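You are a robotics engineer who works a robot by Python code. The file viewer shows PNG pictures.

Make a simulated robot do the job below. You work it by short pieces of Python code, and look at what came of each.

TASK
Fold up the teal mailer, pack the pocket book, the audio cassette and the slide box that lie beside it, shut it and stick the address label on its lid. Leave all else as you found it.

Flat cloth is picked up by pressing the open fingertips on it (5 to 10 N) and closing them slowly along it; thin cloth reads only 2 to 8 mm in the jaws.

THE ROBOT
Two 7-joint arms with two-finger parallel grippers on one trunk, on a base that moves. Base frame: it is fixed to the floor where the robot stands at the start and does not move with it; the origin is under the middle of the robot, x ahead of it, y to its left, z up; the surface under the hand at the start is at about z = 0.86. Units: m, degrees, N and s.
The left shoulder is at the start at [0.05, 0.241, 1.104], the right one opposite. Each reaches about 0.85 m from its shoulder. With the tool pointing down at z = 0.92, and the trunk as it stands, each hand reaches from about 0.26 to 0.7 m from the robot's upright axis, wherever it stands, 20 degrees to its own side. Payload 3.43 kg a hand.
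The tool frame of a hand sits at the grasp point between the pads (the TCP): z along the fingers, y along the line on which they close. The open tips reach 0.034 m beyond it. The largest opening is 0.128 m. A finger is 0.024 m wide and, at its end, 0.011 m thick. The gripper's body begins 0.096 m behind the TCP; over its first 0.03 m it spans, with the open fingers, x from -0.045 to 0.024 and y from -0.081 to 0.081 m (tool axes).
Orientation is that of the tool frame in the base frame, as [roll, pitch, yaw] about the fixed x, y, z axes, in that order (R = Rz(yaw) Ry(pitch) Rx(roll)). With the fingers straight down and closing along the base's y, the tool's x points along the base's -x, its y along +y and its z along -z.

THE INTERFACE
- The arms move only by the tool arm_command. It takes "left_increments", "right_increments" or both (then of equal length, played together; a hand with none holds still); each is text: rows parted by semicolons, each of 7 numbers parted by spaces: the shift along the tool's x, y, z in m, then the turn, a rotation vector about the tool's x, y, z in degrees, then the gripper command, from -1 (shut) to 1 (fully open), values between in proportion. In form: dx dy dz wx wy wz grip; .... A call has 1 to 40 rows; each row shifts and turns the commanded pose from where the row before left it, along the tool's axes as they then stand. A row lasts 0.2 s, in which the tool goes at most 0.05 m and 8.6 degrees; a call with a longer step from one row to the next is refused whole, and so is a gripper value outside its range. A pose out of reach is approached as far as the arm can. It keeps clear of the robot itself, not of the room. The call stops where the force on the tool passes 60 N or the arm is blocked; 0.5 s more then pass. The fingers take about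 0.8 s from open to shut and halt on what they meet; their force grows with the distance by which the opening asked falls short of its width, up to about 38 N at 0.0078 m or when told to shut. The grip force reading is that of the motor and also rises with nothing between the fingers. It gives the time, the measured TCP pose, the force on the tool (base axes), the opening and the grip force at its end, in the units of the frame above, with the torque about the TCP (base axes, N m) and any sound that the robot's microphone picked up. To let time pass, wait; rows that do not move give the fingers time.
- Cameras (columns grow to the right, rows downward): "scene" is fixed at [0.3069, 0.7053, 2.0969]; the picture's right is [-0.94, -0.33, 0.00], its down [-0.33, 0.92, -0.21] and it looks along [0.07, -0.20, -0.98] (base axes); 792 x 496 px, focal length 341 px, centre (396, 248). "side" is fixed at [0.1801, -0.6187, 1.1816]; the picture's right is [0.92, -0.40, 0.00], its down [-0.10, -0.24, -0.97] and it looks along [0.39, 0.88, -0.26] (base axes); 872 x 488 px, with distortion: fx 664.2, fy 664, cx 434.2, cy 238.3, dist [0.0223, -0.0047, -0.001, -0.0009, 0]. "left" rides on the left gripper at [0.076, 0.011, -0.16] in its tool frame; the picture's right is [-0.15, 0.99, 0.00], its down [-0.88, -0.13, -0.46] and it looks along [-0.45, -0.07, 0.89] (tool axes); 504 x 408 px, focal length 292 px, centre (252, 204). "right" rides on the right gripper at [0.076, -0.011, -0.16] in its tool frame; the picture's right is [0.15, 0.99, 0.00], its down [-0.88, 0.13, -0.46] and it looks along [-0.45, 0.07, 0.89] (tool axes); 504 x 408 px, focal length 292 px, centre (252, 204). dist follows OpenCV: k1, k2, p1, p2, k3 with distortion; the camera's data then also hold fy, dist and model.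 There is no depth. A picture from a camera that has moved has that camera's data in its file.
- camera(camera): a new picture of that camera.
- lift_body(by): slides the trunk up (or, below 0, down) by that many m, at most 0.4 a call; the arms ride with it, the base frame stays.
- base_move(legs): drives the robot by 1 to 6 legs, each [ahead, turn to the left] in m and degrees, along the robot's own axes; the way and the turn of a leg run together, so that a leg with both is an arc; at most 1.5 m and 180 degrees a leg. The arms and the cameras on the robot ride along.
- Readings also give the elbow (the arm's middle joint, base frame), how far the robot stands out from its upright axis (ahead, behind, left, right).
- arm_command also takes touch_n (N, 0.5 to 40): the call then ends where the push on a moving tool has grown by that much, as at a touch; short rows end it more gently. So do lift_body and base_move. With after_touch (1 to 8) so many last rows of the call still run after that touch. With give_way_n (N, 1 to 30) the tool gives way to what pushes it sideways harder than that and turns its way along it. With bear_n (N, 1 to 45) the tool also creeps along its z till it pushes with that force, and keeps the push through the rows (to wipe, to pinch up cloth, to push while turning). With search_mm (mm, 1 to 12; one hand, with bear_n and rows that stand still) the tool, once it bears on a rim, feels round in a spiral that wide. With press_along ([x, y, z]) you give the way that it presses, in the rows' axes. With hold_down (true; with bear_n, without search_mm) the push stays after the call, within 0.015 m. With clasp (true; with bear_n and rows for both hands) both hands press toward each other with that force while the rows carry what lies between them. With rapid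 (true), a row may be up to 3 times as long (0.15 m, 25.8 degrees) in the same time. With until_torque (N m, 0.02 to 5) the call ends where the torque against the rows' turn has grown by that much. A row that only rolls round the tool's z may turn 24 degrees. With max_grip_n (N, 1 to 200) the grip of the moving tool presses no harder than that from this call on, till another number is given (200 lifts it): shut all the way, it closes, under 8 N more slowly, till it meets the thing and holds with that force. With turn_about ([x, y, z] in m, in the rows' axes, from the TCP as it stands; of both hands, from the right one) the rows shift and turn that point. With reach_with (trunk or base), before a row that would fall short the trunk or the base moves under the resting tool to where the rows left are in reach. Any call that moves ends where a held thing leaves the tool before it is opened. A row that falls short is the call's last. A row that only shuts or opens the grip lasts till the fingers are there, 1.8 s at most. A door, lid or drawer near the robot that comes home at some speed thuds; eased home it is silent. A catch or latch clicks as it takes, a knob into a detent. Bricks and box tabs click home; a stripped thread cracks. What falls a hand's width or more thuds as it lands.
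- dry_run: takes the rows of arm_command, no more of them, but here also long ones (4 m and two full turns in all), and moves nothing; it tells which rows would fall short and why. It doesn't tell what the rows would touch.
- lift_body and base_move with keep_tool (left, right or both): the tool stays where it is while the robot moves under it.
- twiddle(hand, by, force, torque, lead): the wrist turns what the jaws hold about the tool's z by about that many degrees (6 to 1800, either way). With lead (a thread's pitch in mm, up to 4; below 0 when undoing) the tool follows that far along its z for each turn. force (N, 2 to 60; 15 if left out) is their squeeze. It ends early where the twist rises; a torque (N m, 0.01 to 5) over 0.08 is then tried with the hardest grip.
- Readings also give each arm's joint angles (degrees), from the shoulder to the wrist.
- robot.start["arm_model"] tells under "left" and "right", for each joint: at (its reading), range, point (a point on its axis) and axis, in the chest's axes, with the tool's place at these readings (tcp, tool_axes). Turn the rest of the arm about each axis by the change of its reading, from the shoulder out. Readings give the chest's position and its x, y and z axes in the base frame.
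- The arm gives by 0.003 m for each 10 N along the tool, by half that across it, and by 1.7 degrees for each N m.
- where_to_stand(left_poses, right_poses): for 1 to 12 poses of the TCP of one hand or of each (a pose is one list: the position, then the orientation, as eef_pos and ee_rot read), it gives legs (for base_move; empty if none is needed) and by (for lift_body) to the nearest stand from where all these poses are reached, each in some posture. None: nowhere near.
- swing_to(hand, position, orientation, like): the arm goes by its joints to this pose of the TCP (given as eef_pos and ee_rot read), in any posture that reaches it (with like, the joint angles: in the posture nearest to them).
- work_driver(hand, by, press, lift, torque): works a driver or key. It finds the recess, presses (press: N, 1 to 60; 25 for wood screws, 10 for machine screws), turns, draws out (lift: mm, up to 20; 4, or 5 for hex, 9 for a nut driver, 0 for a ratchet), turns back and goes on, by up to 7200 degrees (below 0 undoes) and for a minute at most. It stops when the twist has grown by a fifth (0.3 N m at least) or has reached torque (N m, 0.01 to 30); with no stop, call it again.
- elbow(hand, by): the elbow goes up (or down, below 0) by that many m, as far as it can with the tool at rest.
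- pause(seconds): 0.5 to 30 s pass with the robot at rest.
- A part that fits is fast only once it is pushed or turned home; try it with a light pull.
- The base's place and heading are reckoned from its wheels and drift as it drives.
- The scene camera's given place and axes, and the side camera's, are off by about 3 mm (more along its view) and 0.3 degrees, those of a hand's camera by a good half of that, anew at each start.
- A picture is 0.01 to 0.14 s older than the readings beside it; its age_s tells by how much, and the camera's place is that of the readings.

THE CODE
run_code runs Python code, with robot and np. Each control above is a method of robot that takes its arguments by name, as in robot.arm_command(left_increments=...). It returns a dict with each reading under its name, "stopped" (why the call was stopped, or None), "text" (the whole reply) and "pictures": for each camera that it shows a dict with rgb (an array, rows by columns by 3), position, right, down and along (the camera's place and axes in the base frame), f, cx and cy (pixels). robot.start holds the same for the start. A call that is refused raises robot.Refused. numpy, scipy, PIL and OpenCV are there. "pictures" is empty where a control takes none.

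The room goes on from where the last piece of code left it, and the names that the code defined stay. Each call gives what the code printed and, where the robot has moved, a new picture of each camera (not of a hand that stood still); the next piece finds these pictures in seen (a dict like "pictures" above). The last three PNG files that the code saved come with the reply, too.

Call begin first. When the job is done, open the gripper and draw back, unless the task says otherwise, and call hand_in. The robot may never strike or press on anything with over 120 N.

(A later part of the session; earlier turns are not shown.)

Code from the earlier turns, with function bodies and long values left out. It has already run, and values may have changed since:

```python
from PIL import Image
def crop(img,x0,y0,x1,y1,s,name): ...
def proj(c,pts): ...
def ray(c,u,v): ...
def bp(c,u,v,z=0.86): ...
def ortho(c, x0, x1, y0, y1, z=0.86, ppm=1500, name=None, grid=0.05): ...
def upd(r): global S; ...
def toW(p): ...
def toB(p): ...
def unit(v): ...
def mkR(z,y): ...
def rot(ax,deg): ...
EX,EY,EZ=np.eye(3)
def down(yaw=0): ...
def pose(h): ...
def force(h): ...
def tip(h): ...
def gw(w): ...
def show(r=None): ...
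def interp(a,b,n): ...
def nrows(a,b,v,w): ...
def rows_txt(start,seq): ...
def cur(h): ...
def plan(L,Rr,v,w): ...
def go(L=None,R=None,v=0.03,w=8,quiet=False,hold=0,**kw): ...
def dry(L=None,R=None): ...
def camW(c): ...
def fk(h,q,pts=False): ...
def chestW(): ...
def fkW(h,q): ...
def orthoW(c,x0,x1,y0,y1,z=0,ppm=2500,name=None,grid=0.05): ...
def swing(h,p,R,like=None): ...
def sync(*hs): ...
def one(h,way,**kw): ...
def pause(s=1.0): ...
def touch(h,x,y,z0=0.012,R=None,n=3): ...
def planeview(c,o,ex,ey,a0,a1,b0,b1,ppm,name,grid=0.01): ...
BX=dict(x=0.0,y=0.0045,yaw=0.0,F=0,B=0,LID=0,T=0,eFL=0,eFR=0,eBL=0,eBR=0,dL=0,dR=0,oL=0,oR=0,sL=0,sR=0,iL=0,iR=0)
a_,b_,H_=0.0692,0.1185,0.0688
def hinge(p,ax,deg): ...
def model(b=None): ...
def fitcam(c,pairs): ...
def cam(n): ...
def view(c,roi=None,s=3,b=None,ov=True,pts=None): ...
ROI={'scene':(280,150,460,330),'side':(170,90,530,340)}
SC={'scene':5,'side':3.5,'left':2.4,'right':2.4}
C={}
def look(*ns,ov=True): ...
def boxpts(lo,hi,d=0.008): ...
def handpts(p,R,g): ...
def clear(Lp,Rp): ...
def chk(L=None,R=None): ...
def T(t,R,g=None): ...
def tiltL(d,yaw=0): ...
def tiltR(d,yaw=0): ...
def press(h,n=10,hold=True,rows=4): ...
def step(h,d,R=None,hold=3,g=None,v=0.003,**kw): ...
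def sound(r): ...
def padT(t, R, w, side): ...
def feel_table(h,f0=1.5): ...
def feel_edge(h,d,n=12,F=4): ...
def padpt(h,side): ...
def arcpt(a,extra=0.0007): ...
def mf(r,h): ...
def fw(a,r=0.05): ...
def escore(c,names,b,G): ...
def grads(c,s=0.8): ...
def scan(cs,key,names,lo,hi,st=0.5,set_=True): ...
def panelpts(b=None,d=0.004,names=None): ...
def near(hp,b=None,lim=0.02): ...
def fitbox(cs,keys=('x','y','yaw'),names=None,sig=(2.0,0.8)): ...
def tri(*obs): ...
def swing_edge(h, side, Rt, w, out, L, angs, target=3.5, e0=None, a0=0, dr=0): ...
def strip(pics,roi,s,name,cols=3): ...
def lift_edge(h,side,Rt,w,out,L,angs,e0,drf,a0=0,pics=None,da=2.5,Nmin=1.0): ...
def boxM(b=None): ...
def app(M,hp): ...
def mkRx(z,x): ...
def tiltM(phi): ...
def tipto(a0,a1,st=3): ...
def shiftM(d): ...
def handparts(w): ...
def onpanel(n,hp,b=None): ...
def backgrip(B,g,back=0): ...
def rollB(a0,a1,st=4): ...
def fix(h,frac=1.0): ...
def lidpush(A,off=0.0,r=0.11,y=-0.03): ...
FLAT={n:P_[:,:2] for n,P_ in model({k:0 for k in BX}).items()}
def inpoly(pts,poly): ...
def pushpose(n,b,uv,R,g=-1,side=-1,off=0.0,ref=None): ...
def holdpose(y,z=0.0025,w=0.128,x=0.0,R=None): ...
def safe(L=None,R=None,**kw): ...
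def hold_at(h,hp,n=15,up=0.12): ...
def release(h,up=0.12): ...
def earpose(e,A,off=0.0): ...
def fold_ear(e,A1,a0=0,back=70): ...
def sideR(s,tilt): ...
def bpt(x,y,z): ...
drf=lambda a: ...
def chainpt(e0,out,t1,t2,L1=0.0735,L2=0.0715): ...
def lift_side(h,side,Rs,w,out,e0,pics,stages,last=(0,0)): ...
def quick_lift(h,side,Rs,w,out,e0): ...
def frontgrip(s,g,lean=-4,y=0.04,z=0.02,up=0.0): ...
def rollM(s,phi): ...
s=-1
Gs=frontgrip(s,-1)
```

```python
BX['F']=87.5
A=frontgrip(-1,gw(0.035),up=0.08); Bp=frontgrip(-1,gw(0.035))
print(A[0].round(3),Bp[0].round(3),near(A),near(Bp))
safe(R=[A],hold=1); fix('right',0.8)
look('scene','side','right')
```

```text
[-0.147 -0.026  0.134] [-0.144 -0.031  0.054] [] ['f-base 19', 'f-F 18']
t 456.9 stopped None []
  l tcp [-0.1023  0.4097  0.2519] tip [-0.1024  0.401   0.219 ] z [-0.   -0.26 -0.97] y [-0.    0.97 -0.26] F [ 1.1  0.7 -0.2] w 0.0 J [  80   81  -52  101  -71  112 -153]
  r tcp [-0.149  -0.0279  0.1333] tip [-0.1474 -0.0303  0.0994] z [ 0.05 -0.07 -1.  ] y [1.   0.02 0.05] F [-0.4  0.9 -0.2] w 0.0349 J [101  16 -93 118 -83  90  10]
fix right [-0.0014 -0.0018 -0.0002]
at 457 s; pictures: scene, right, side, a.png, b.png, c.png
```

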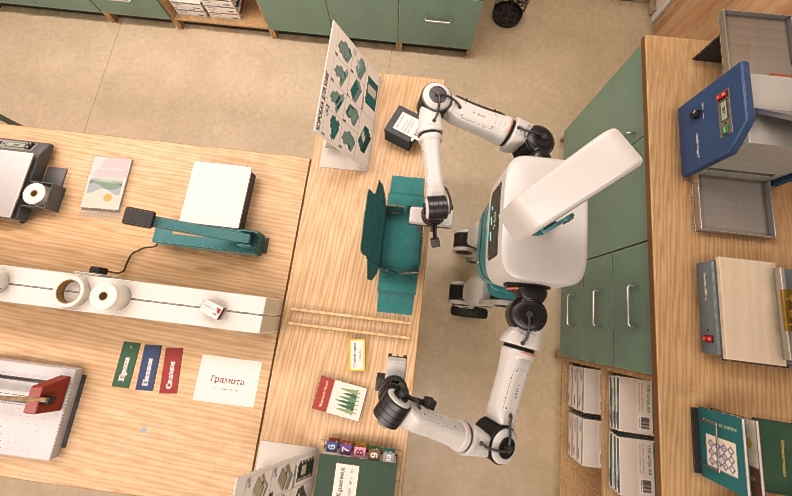

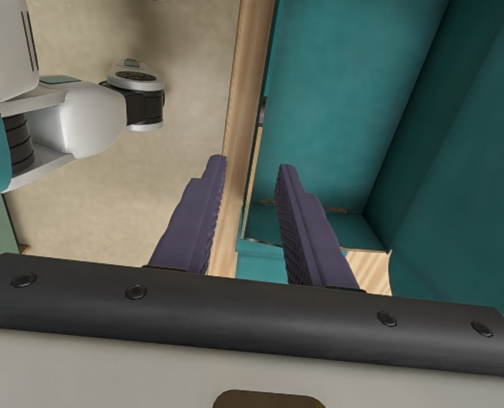

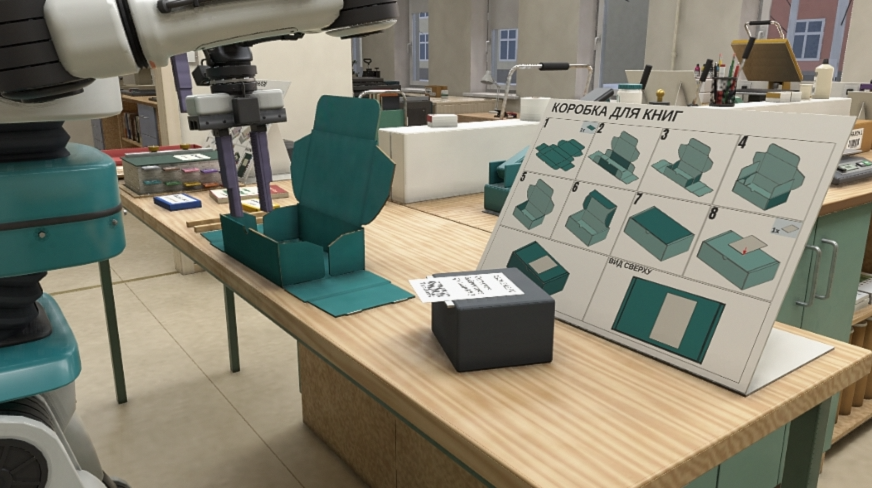

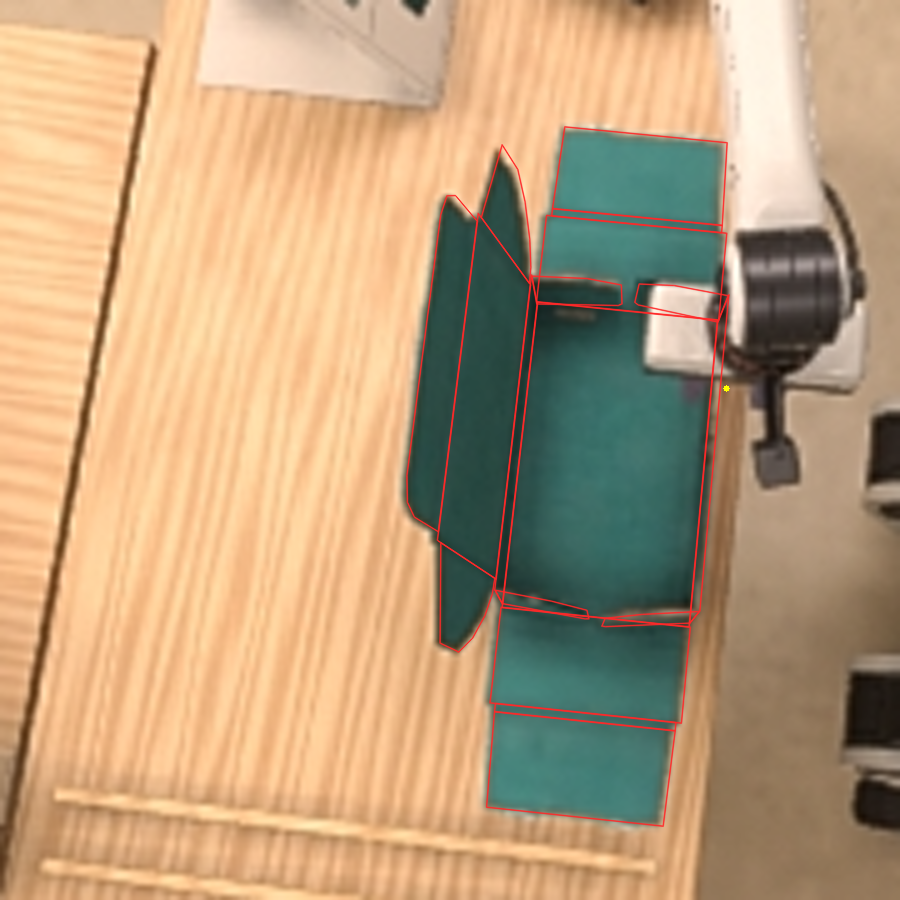

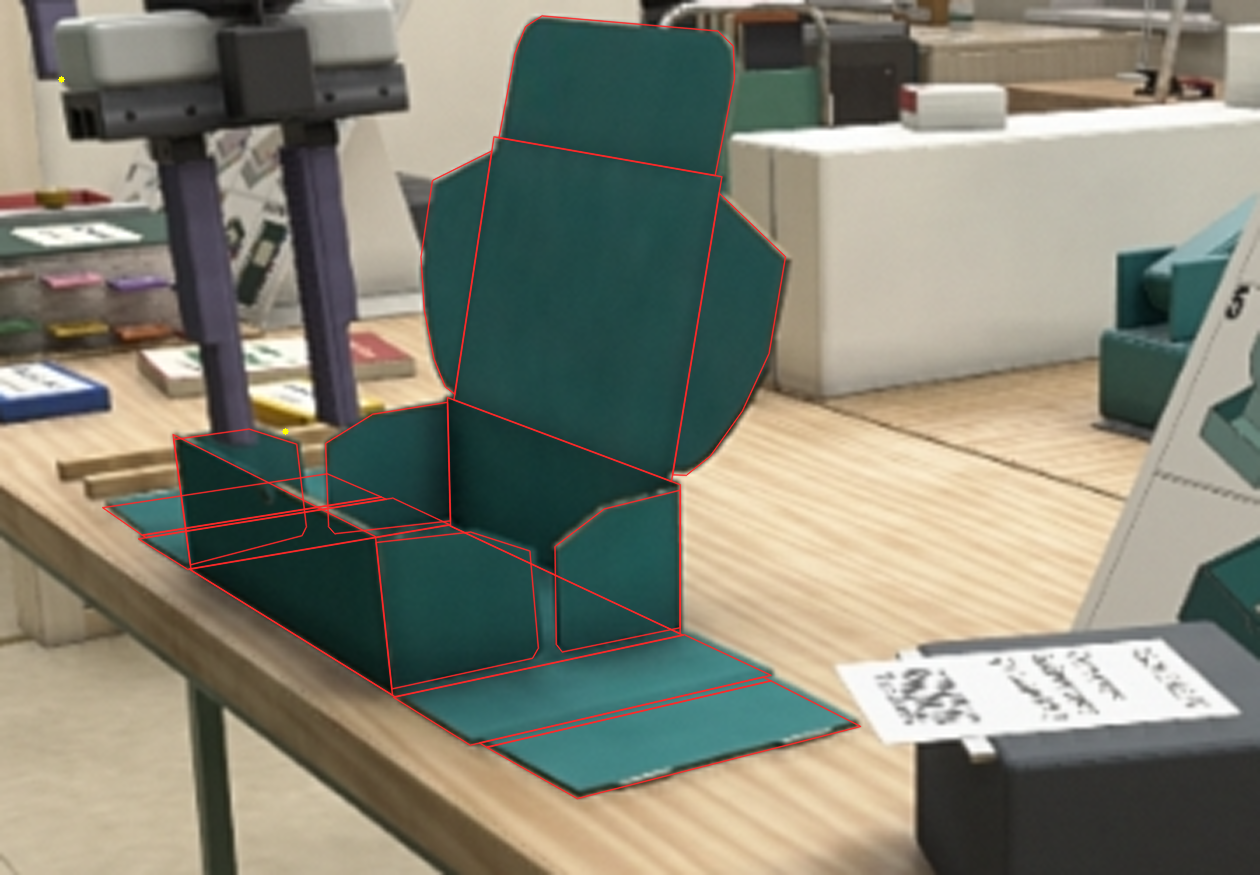

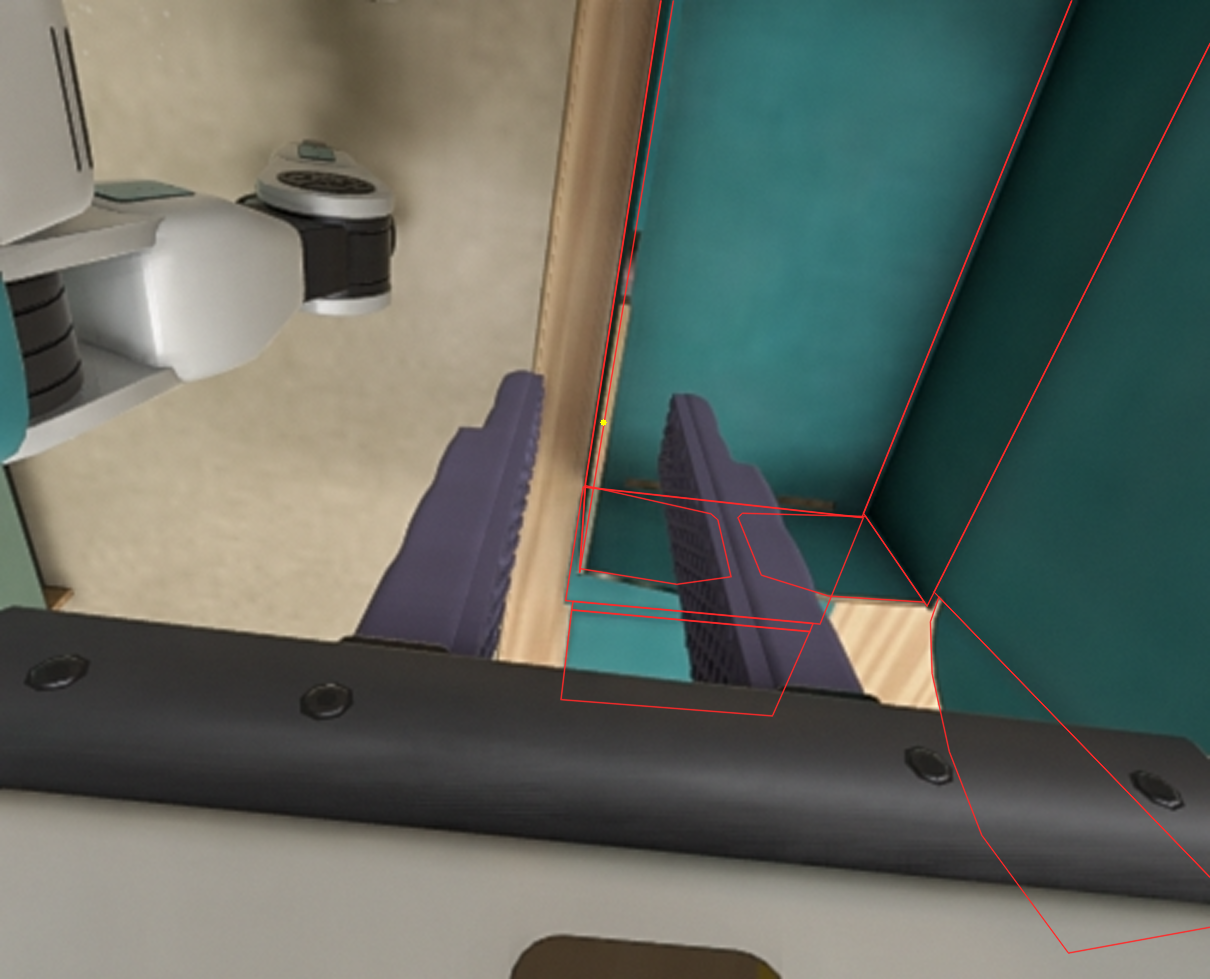

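```python
safe(R=[Bp],v=0.02,hold=1); fix('right',0.8)
go(R=[Bp],hold=1,quiet=True)
Gs=frontgrip(-1,-1)
go(R=[(Bp[0],Bp[1],gw(0.008))],hold=3,quiet=True)
r=go(R=[Gs],hold=4); print(r['text'][:900])
r=safe(R=[app(rollM(-1,p),Gs) for p in (10,20,30)],w=4,hold=3); print(mf(r,'right'))
def rolled(s,phi):
    return rollM(s,phi)
look('scene','side',ov=False)
```

```text
t 458.2 stopped None []
  l tcp [-0.1022  0.4097  0.2519] tip [-0.1023  0.4009  0.219 ] z [-0.   -0.26 -0.97] y [-0.    0.97 -0.26] F [-0.5 -0.5 -0.8] w 0.0 J [  80   81  -51  101  -70  113 -153]
  r tcp [-0.1419 -0.0271  0.052 ] tip [-0.1404 -0.0294  0.0181] z [ 0.05 -0.07 -1.  ] y [1.   0.02 0.05] F [0.  0.1 0.5] w 0.0349 J [  94   15 -102  116  -93   83   10]
fix right [ 0.0013  0.0033 -0.0015]
t 461.9 stopped None []
  l tcp [-0.1023  0.4097  0.2519] tip [-0.1024  0.401   0.219 ] z [-0.   -0.26 -0.97] y [-0.    0.97 -0.26] F [-0.3  0.5  0.2] w 0.0 J [  80   81  -51  101  -70  113 -153]
  r tcp [-0.1435 -0.0325  0.0548] tip [-0.1419 -0.0348  0.0209] z [ 0.05 -0.07 -1.  ] y [1.   0.02 0.05] F [-0.3  0.2  0.7] w 0.0024 J [  94   16 -102  117  -93   83   10]
time: 461.9
left_eef_pos: [0.2558, 0.8045, 1.1119]
left_ee_rot: [-165.2, -0.3, -167.8]
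left_force: [-0.4, 0.4, 0.2]
left_mean force: [-0.02, -0.11, 0.26]
left_torque: [-0.02, 0.01, -0.01]
left_gripper_width: 0.0
left_finger_force: 30.0
left_joint angles: [80.4, 81.0, -51.1, 100.6, -70.5, 113.4, -152.7]
left_elbow: [-0.0153, 0.8833, 1.1943]
right_eef_pos: [0.3074, 0.3634, 0.9148]
right_ee_rot: [177.4, 4.0, 102.8]
right_force: [-0.3, 0.1, 0.7]
right_mean force: [-0.06, -0.01, -0.13]
right_torque: [0.01, -0.01, -0.04]
right_gripper_width: 0.0024
right_finger_force: 37.6
right_joint angles: [94.4, 15.5, -102.2, 117.1, -93.0, 82.7, 10.4]
right_elbow: [0.3904, 0.1015, 1.2096]
right joints allow a turn about the tool's z of: [160.0, -180.0]
trunk travel left (down, up): [-0.365, 0.036]
robot x, y, heading: [-0.017, 0.3267, 11.9]
stands out: [0.413, 0.28, 0.604, 0.364]
chest position: [-0.0177, 
t 464.6 stopped None []
  l tcp [-0.1023  0.4097  0.2518] tip [-0.1025  0.401   0.2189] z [-0.   -0.26 -0.97] y [-0.    0.97 -0.26] F [-0.4  0.3 -0.1] w 0.0 J [  80   81  -51  101  -70  113 -153]
  r tcp [-0.1435 -0.0732  0.0867] tip [-0.1423 -0.0584  0.0561] z [ 0.04  0.44 -0.9 ] y [ 1.   -0.01  0.04] F [-0.2  0.1  1.1] w 0.0024 J [ 88  50 -95 134 -95  60  -7]
[ 0.2 -0.4  1.4]
at 465 s; pictures: scene, right, side, a.png, b.png
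```

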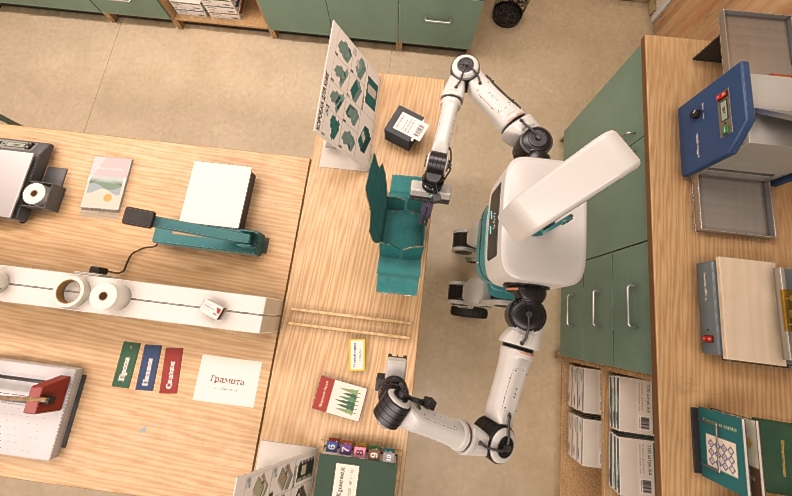

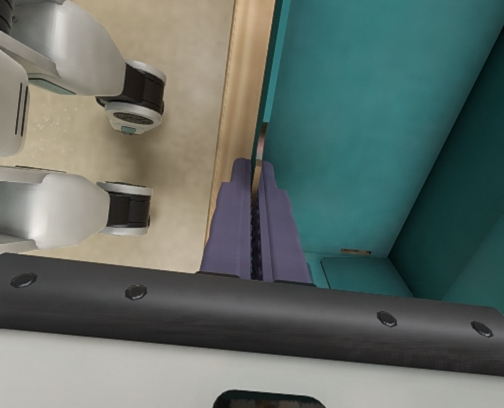

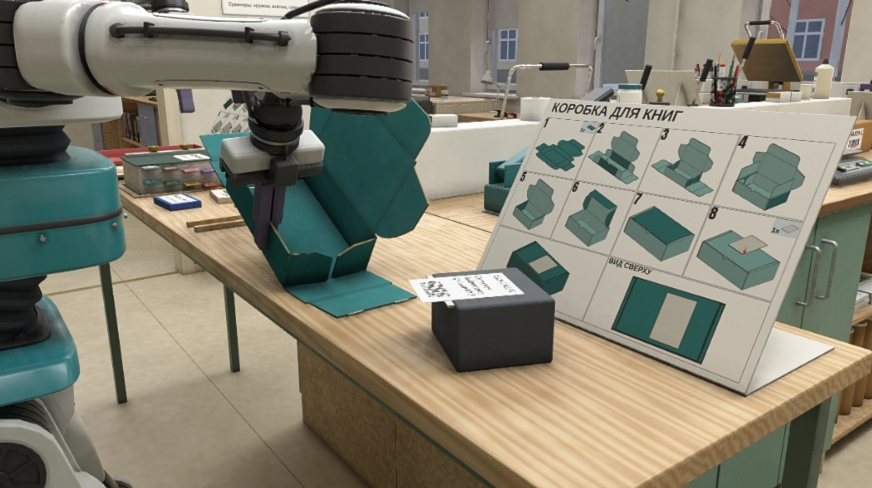

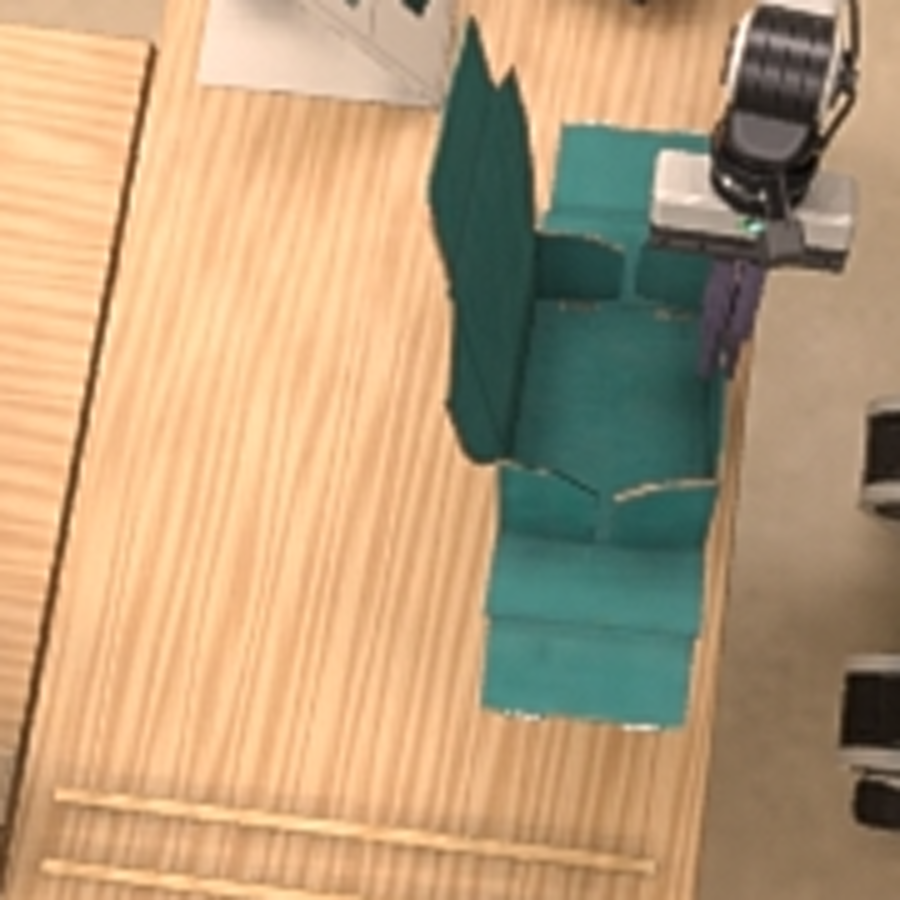

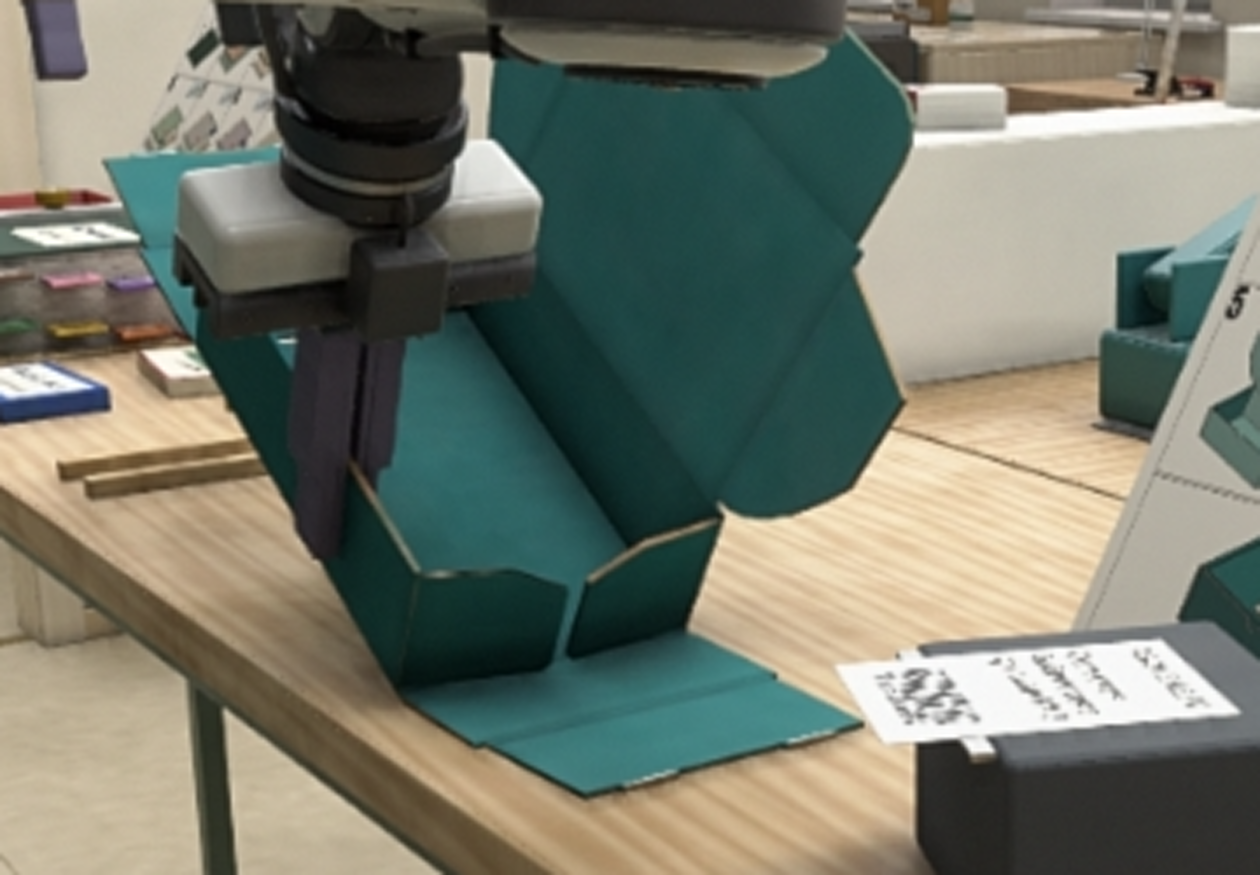

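```python
r=safe(R=[app(rollM(-1,p),Gs) for p in (37,45,52)],w=4,hold=3); print(mf(r,'right'))
look('scene','side',ov=False)
```

```text
t 466.5 stopped None []
  l tcp [-0.1023  0.4097  0.2519] tip [-0.1025  0.401   0.219 ] z [-0.   -0.26 -0.97] y [-0.    0.97 -0.26] F [ 0.1  0.5 -0.1] w 0.0 J [  80   82  -52  101  -70  112 -153]
  r tcp [-0.1424 -0.1066  0.0984] tip [-0.1413 -0.0814  0.0756] z [ 0.03  0.74 -0.67] y [ 1.   -0.02  0.03] F [1.3 0.2 1. ] w 0.0024 J [ 76  72 -92 132 -74  41 -45]
[0.  0.2 1. ]
at 467 s; pictures: scene, right, side, a.png, b.png
```

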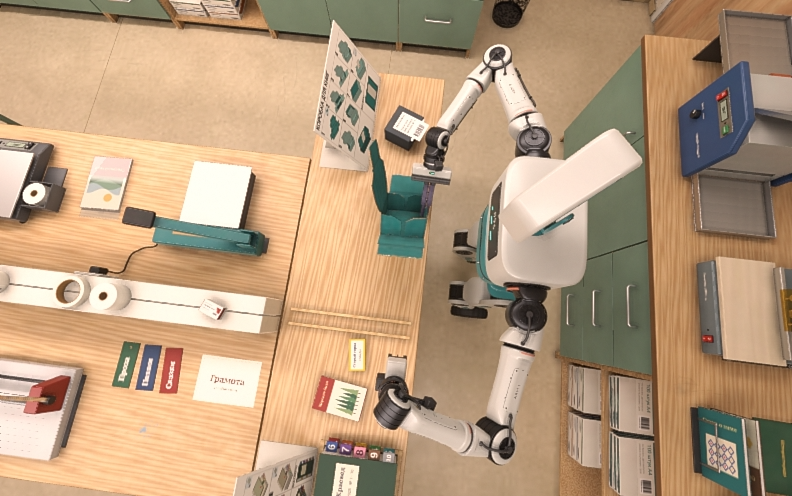

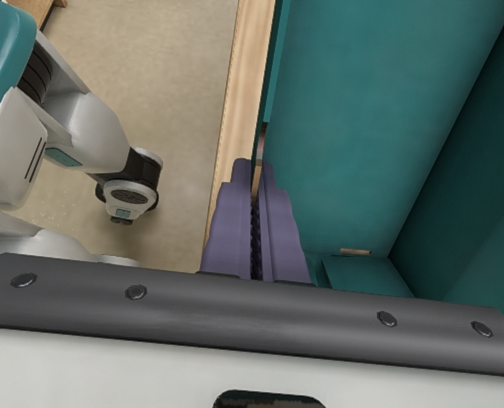

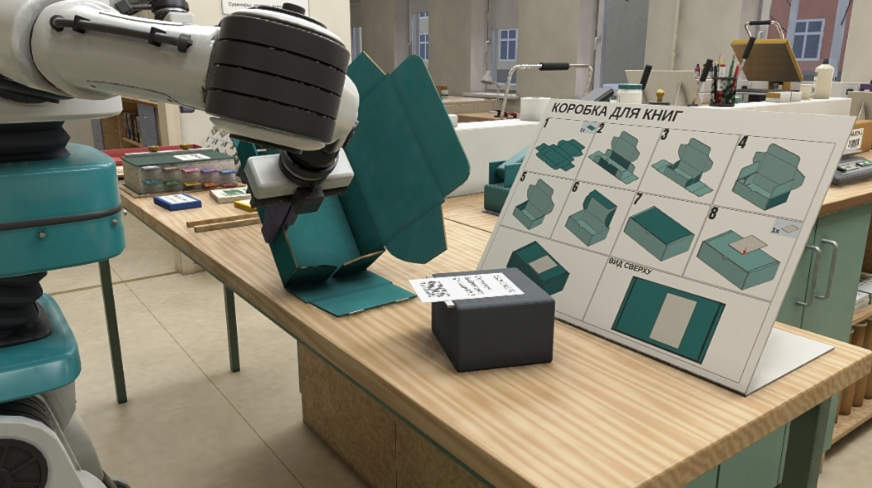

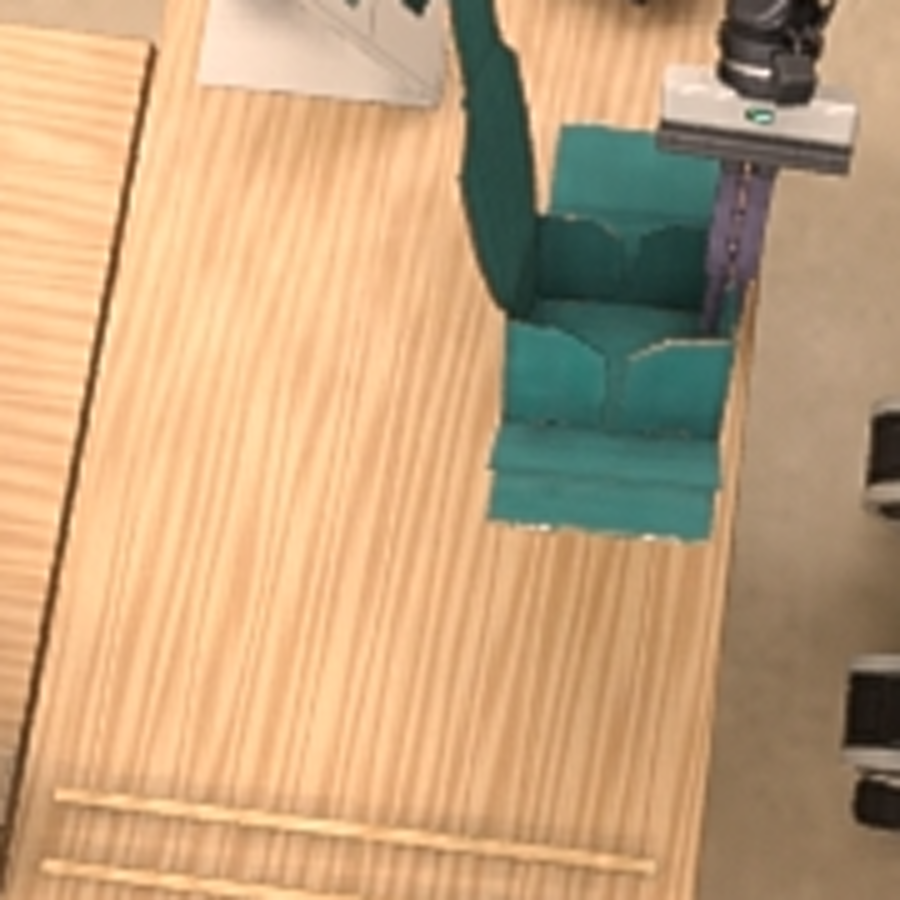

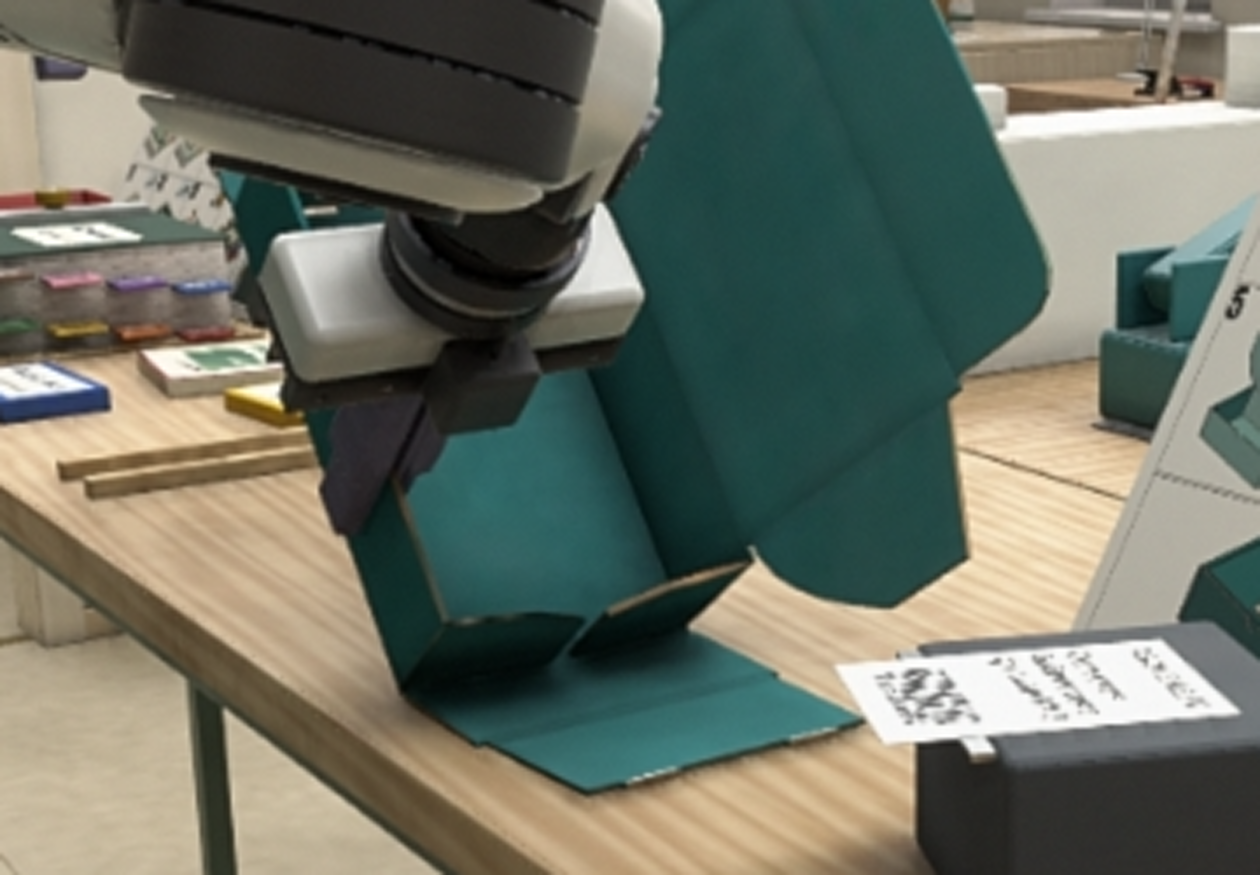

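```python
r=safe(R=[app(rollM(-1,p),Gs) for p in (58,65)],w=3,hold=3); print(mf(r,'right'))
c1=cam('side'); Image.fromarray(view(c1,ROI['side'],SC['side'],ov=False)).save('c.png')
r=safe(R=[app(rollM(-1,p),Gs) for p in (55,45,35,25,15,7,0)],w=4,hold=3); print(mf(r,'right'))
C['side']=cam('side'); C['scene']=cam('scene')
print(scan([C['side'],C['scene']],'oR',['oR','iR'],0,60))
look('scene','side')
```

```text
t 468.2 stopped None []
  l tcp [-0.1023  0.4098  0.2519] tip [-0.1025  0.4011  0.219 ] z [-0.   -0.26 -0.97] y [-0.    0.97 -0.26] F [0.3 0.3 0.1] w 0.0 J [  80   82  -52  101  -70  112 -153]
  r tcp [-0.1433 -0.1302  0.0983] tip [-0.1424 -0.1005  0.0818] z [ 0.03  0.87 -0.48] y [ 1.   -0.02  0.02] F [0.6 0.2 0.6] w 0.0024 J [ 64  79 -88 126 -46  37 -79]
[-0.3  0.5  0.3]
t 472.7 stopped None []
  l tcp [-0.1023  0.4097  0.2519] tip [-0.1024  0.401   0.219 ] z [-0.   -0.26 -0.97] y [-0.    0.97 -0.26] F [ 0.4  0.  -0.9] w 0.0 J [  81   81  -52  101  -70  113 -153]
  r tcp [-0.1454 -0.034   0.0568] tip [-0.1437 -0.0363  0.0229] z [ 0.05 -0.07 -1.  ] y [1.   0.02 0.05] F [ 0.2  0.3 -0.1] w 0.0024 J [  94   16 -102  118  -93   83   11]
[ 0.1 -0.  -0.3]
31.5
at 473 s; pictures: scene, right, side, c.png, a.png, b.png
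```

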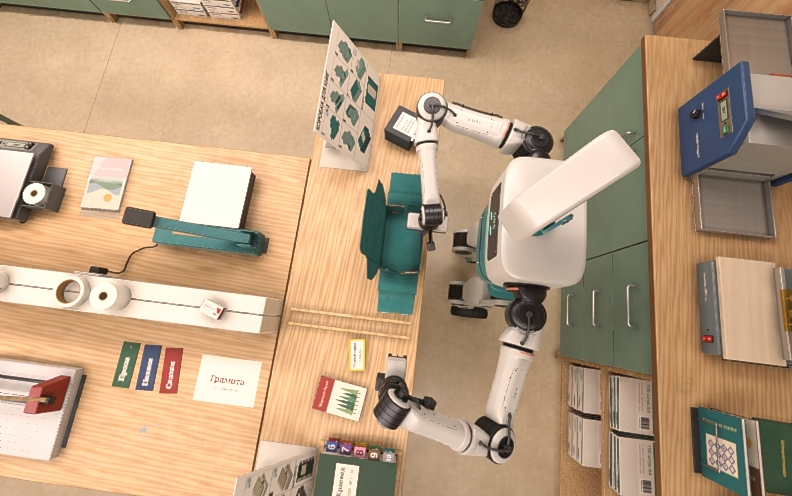

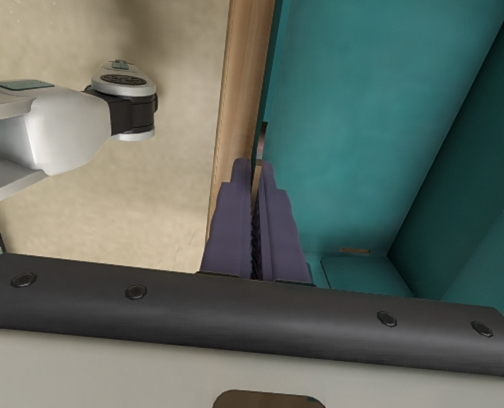

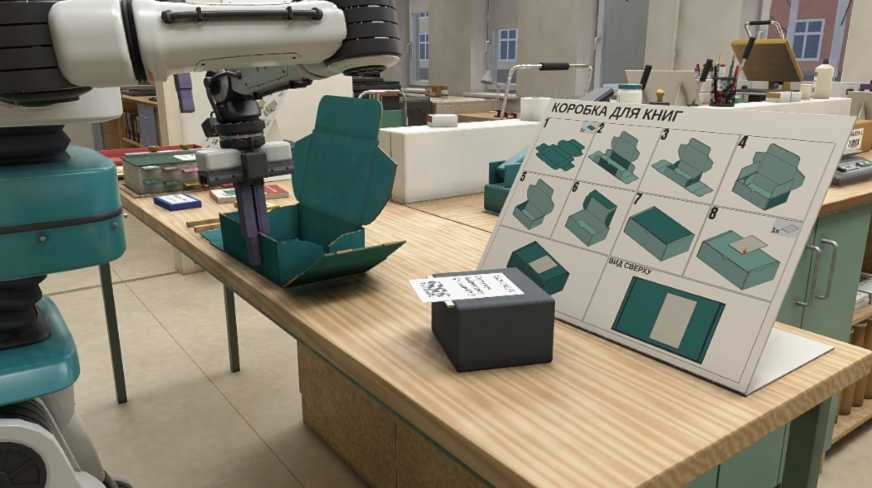

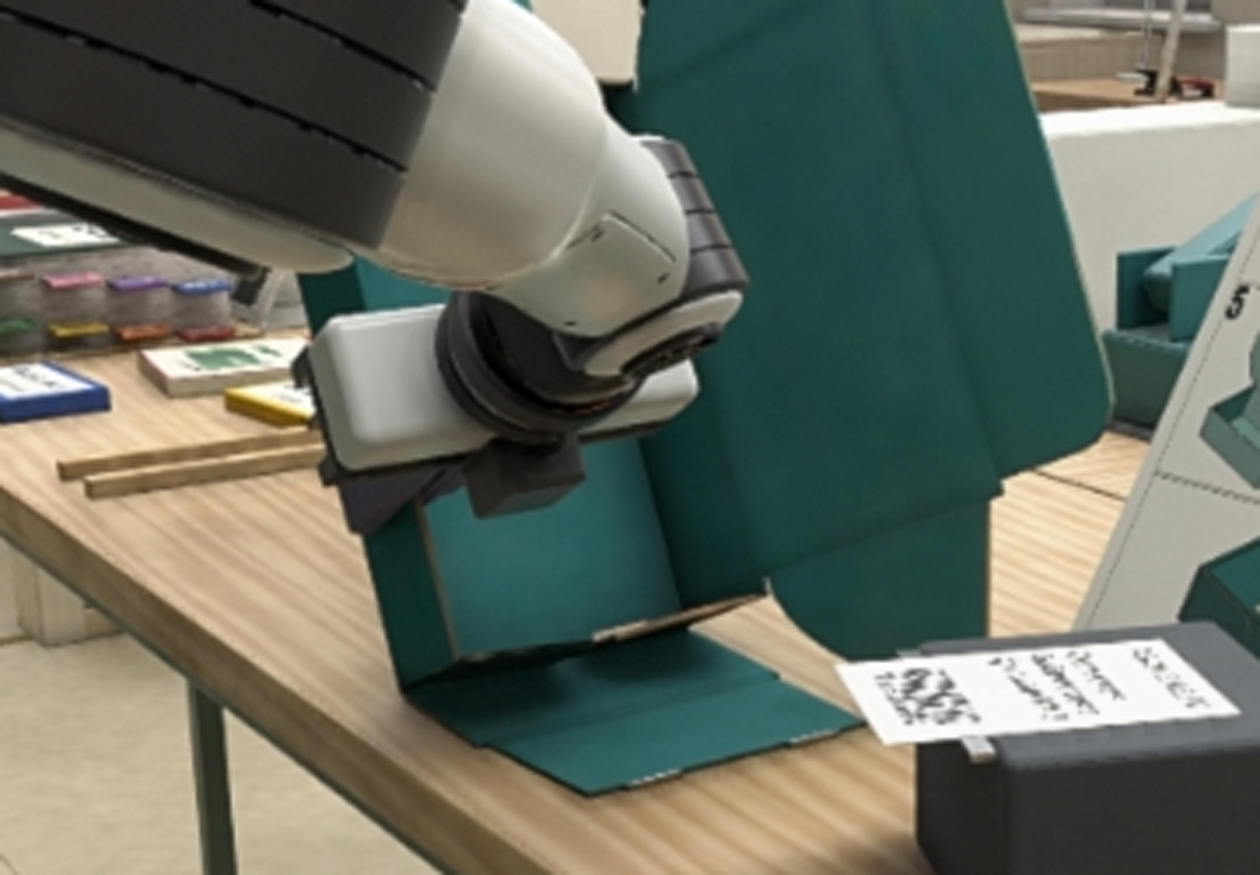

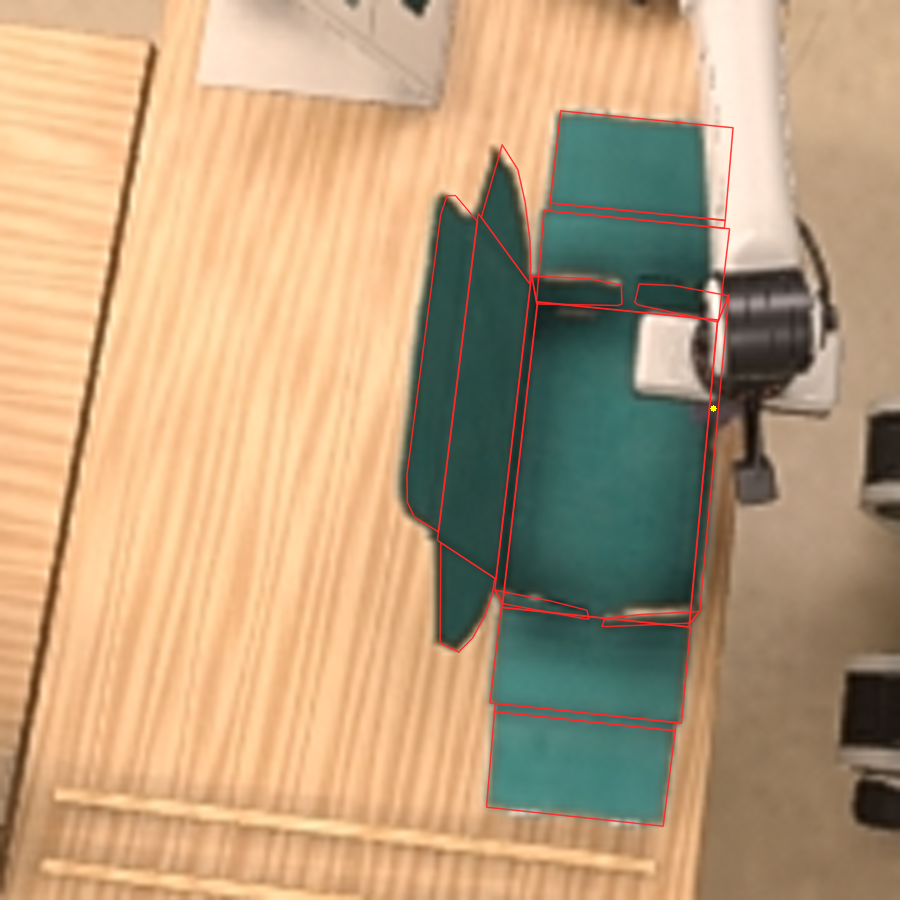

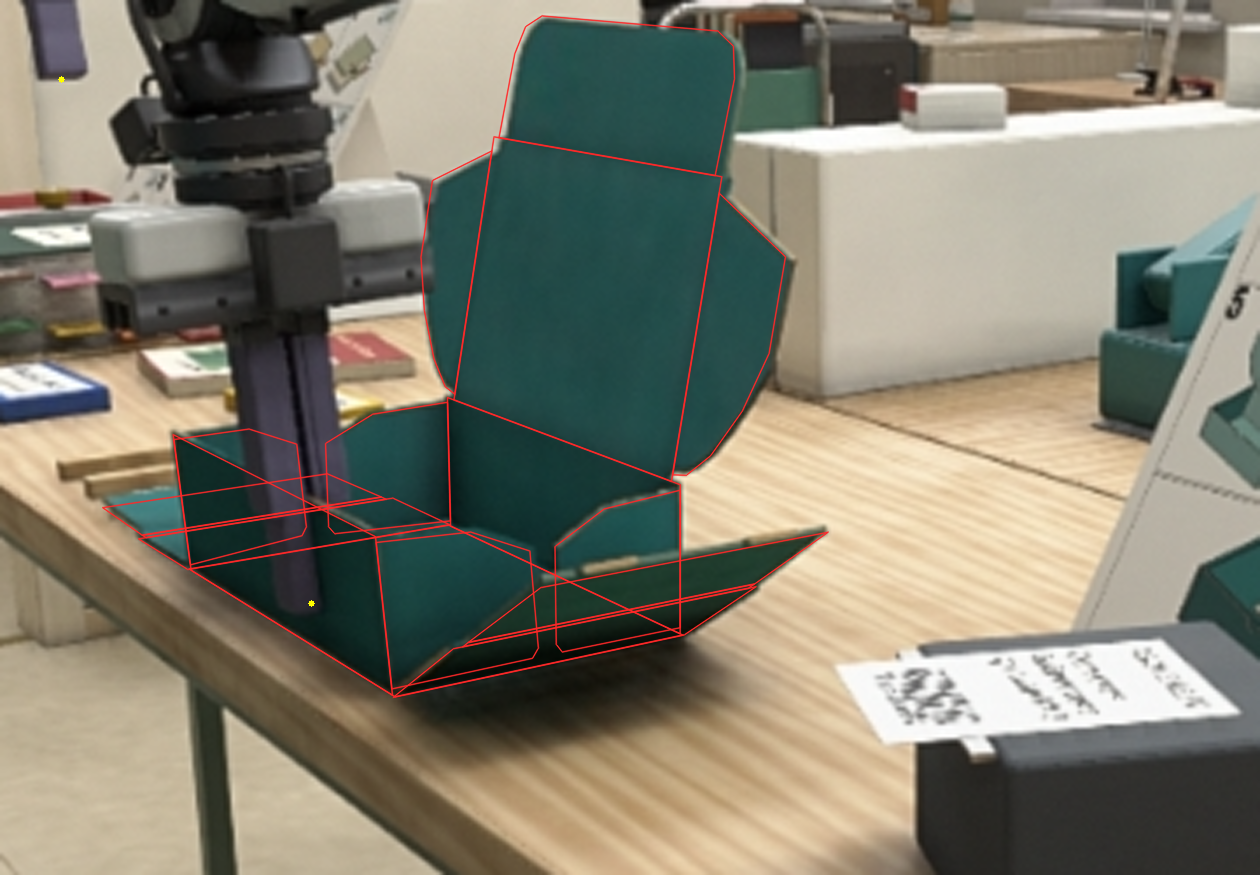

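```python
go(R=[(Gs[0]-[0,0,0.001],Gs[1],-1)],quiet=True,hold=1)
go(R=[(None,None,gw(0.035))],hold=3,quiet=True)
go(R=[frontgrip(-1,gw(0.035),up=0.1)],quiet=True)
safe(R=[T([-0.13,-0.28,0.22],tiltR(10,-30),gw(0.035))],hold=1)
cs=[cam('side'),cam('scene')]
fitbox(cs,('x','y','yaw','oR','LID'))
for phi in (55,60,62,65):
    M=rollM(1,phi); P_=panelpts(None)
    q=np.vstack([P_[k] for k in ('dL','LID','T')]); q=q@M[:3,:3].T+M[:3,3]
    m=(q[:,1]>0.28)&(q[:,1]<0.37)
    hp=app(M,frontgrip(1,-1)); f,bd=handpts(*hp)
    print(phi,'flap zmin',q[:,2].min().round(3),'over sticks',q[m,2].min().round(3),'ymax',q[:,1].max().round(3),'body zmin',bd[:,2].min().round(3))
A=frontgrip(1,gw(0.035),up=0.08); Bp=frontgrip(1,gw(0.035))
safe(L=[(A[0]+[0,0.05,0.05],A[1],A[2]),A],hold=1); fix('left',0.8)
look('scene','side','left')
```

```text
t 478.5 stopped None []
  l tcp [-0.1023  0.4097  0.2519] tip [-0.1025  0.401   0.219 ] z [-0.   -0.26 -0.97] y [-0.    0.97 -0.26] F [0.4 0.4 0.2] w 0.0 J [  80   82  -52  101  -70  112 -153]
  r tcp [-0.1271 -0.2876  0.2527] tip [-0.1271 -0.2816  0.2192] z [-0.    0.18 -0.98] y [0.5  0.86 0.15] F [-0.2  0.6 -0.3] w 0.0346 J [100  72 -71 120 -65 105 -96]
{'x': -0.0749, 'y': 0.0067, 'yaw': 1.2363, 'oR': 31.4265, 'LID': -11.5737}
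55 flap zmin 0.032 over sticks 0.047 ymax 0.325 body zmin 0.125
60 flap zmin 0.022 over sticks 0.033 ymax 0.339 body zmin 0.115
62 flap zmin 0.018 over sticks 0.026 ymax 0.344 body zmin 0.111
65 flap zmin 0.012 over sticks 0.018 ymax 0.351 body zmin 0.105
t 482.6 stopped None []
  l tcp [-0.1493  0.0398  0.1312] tip [-0.148   0.0424  0.0973] z [ 0.04  0.08 -1.  ] y [-1.   -0.02 -0.04] F [-0.9  0.4 -0.4] w 0.0348 J [ 95  19 -88 120 -85  96  13]
  r tcp [-0.1269 -0.2873  0.2527] tip [-0.127  -0.2814  0.2192] z [-0.    0.17 -0.98] y [0.5  0.85 0.15] F [-0.1  0.2 -0.4] w 0.0346 J [106  72 -76 120 -64 104 -96]
fix left [ 0.001   0.0021 -0.0019]
at 483 s; pictures: scene, right, left, side, a.png, b.png, c.png
```

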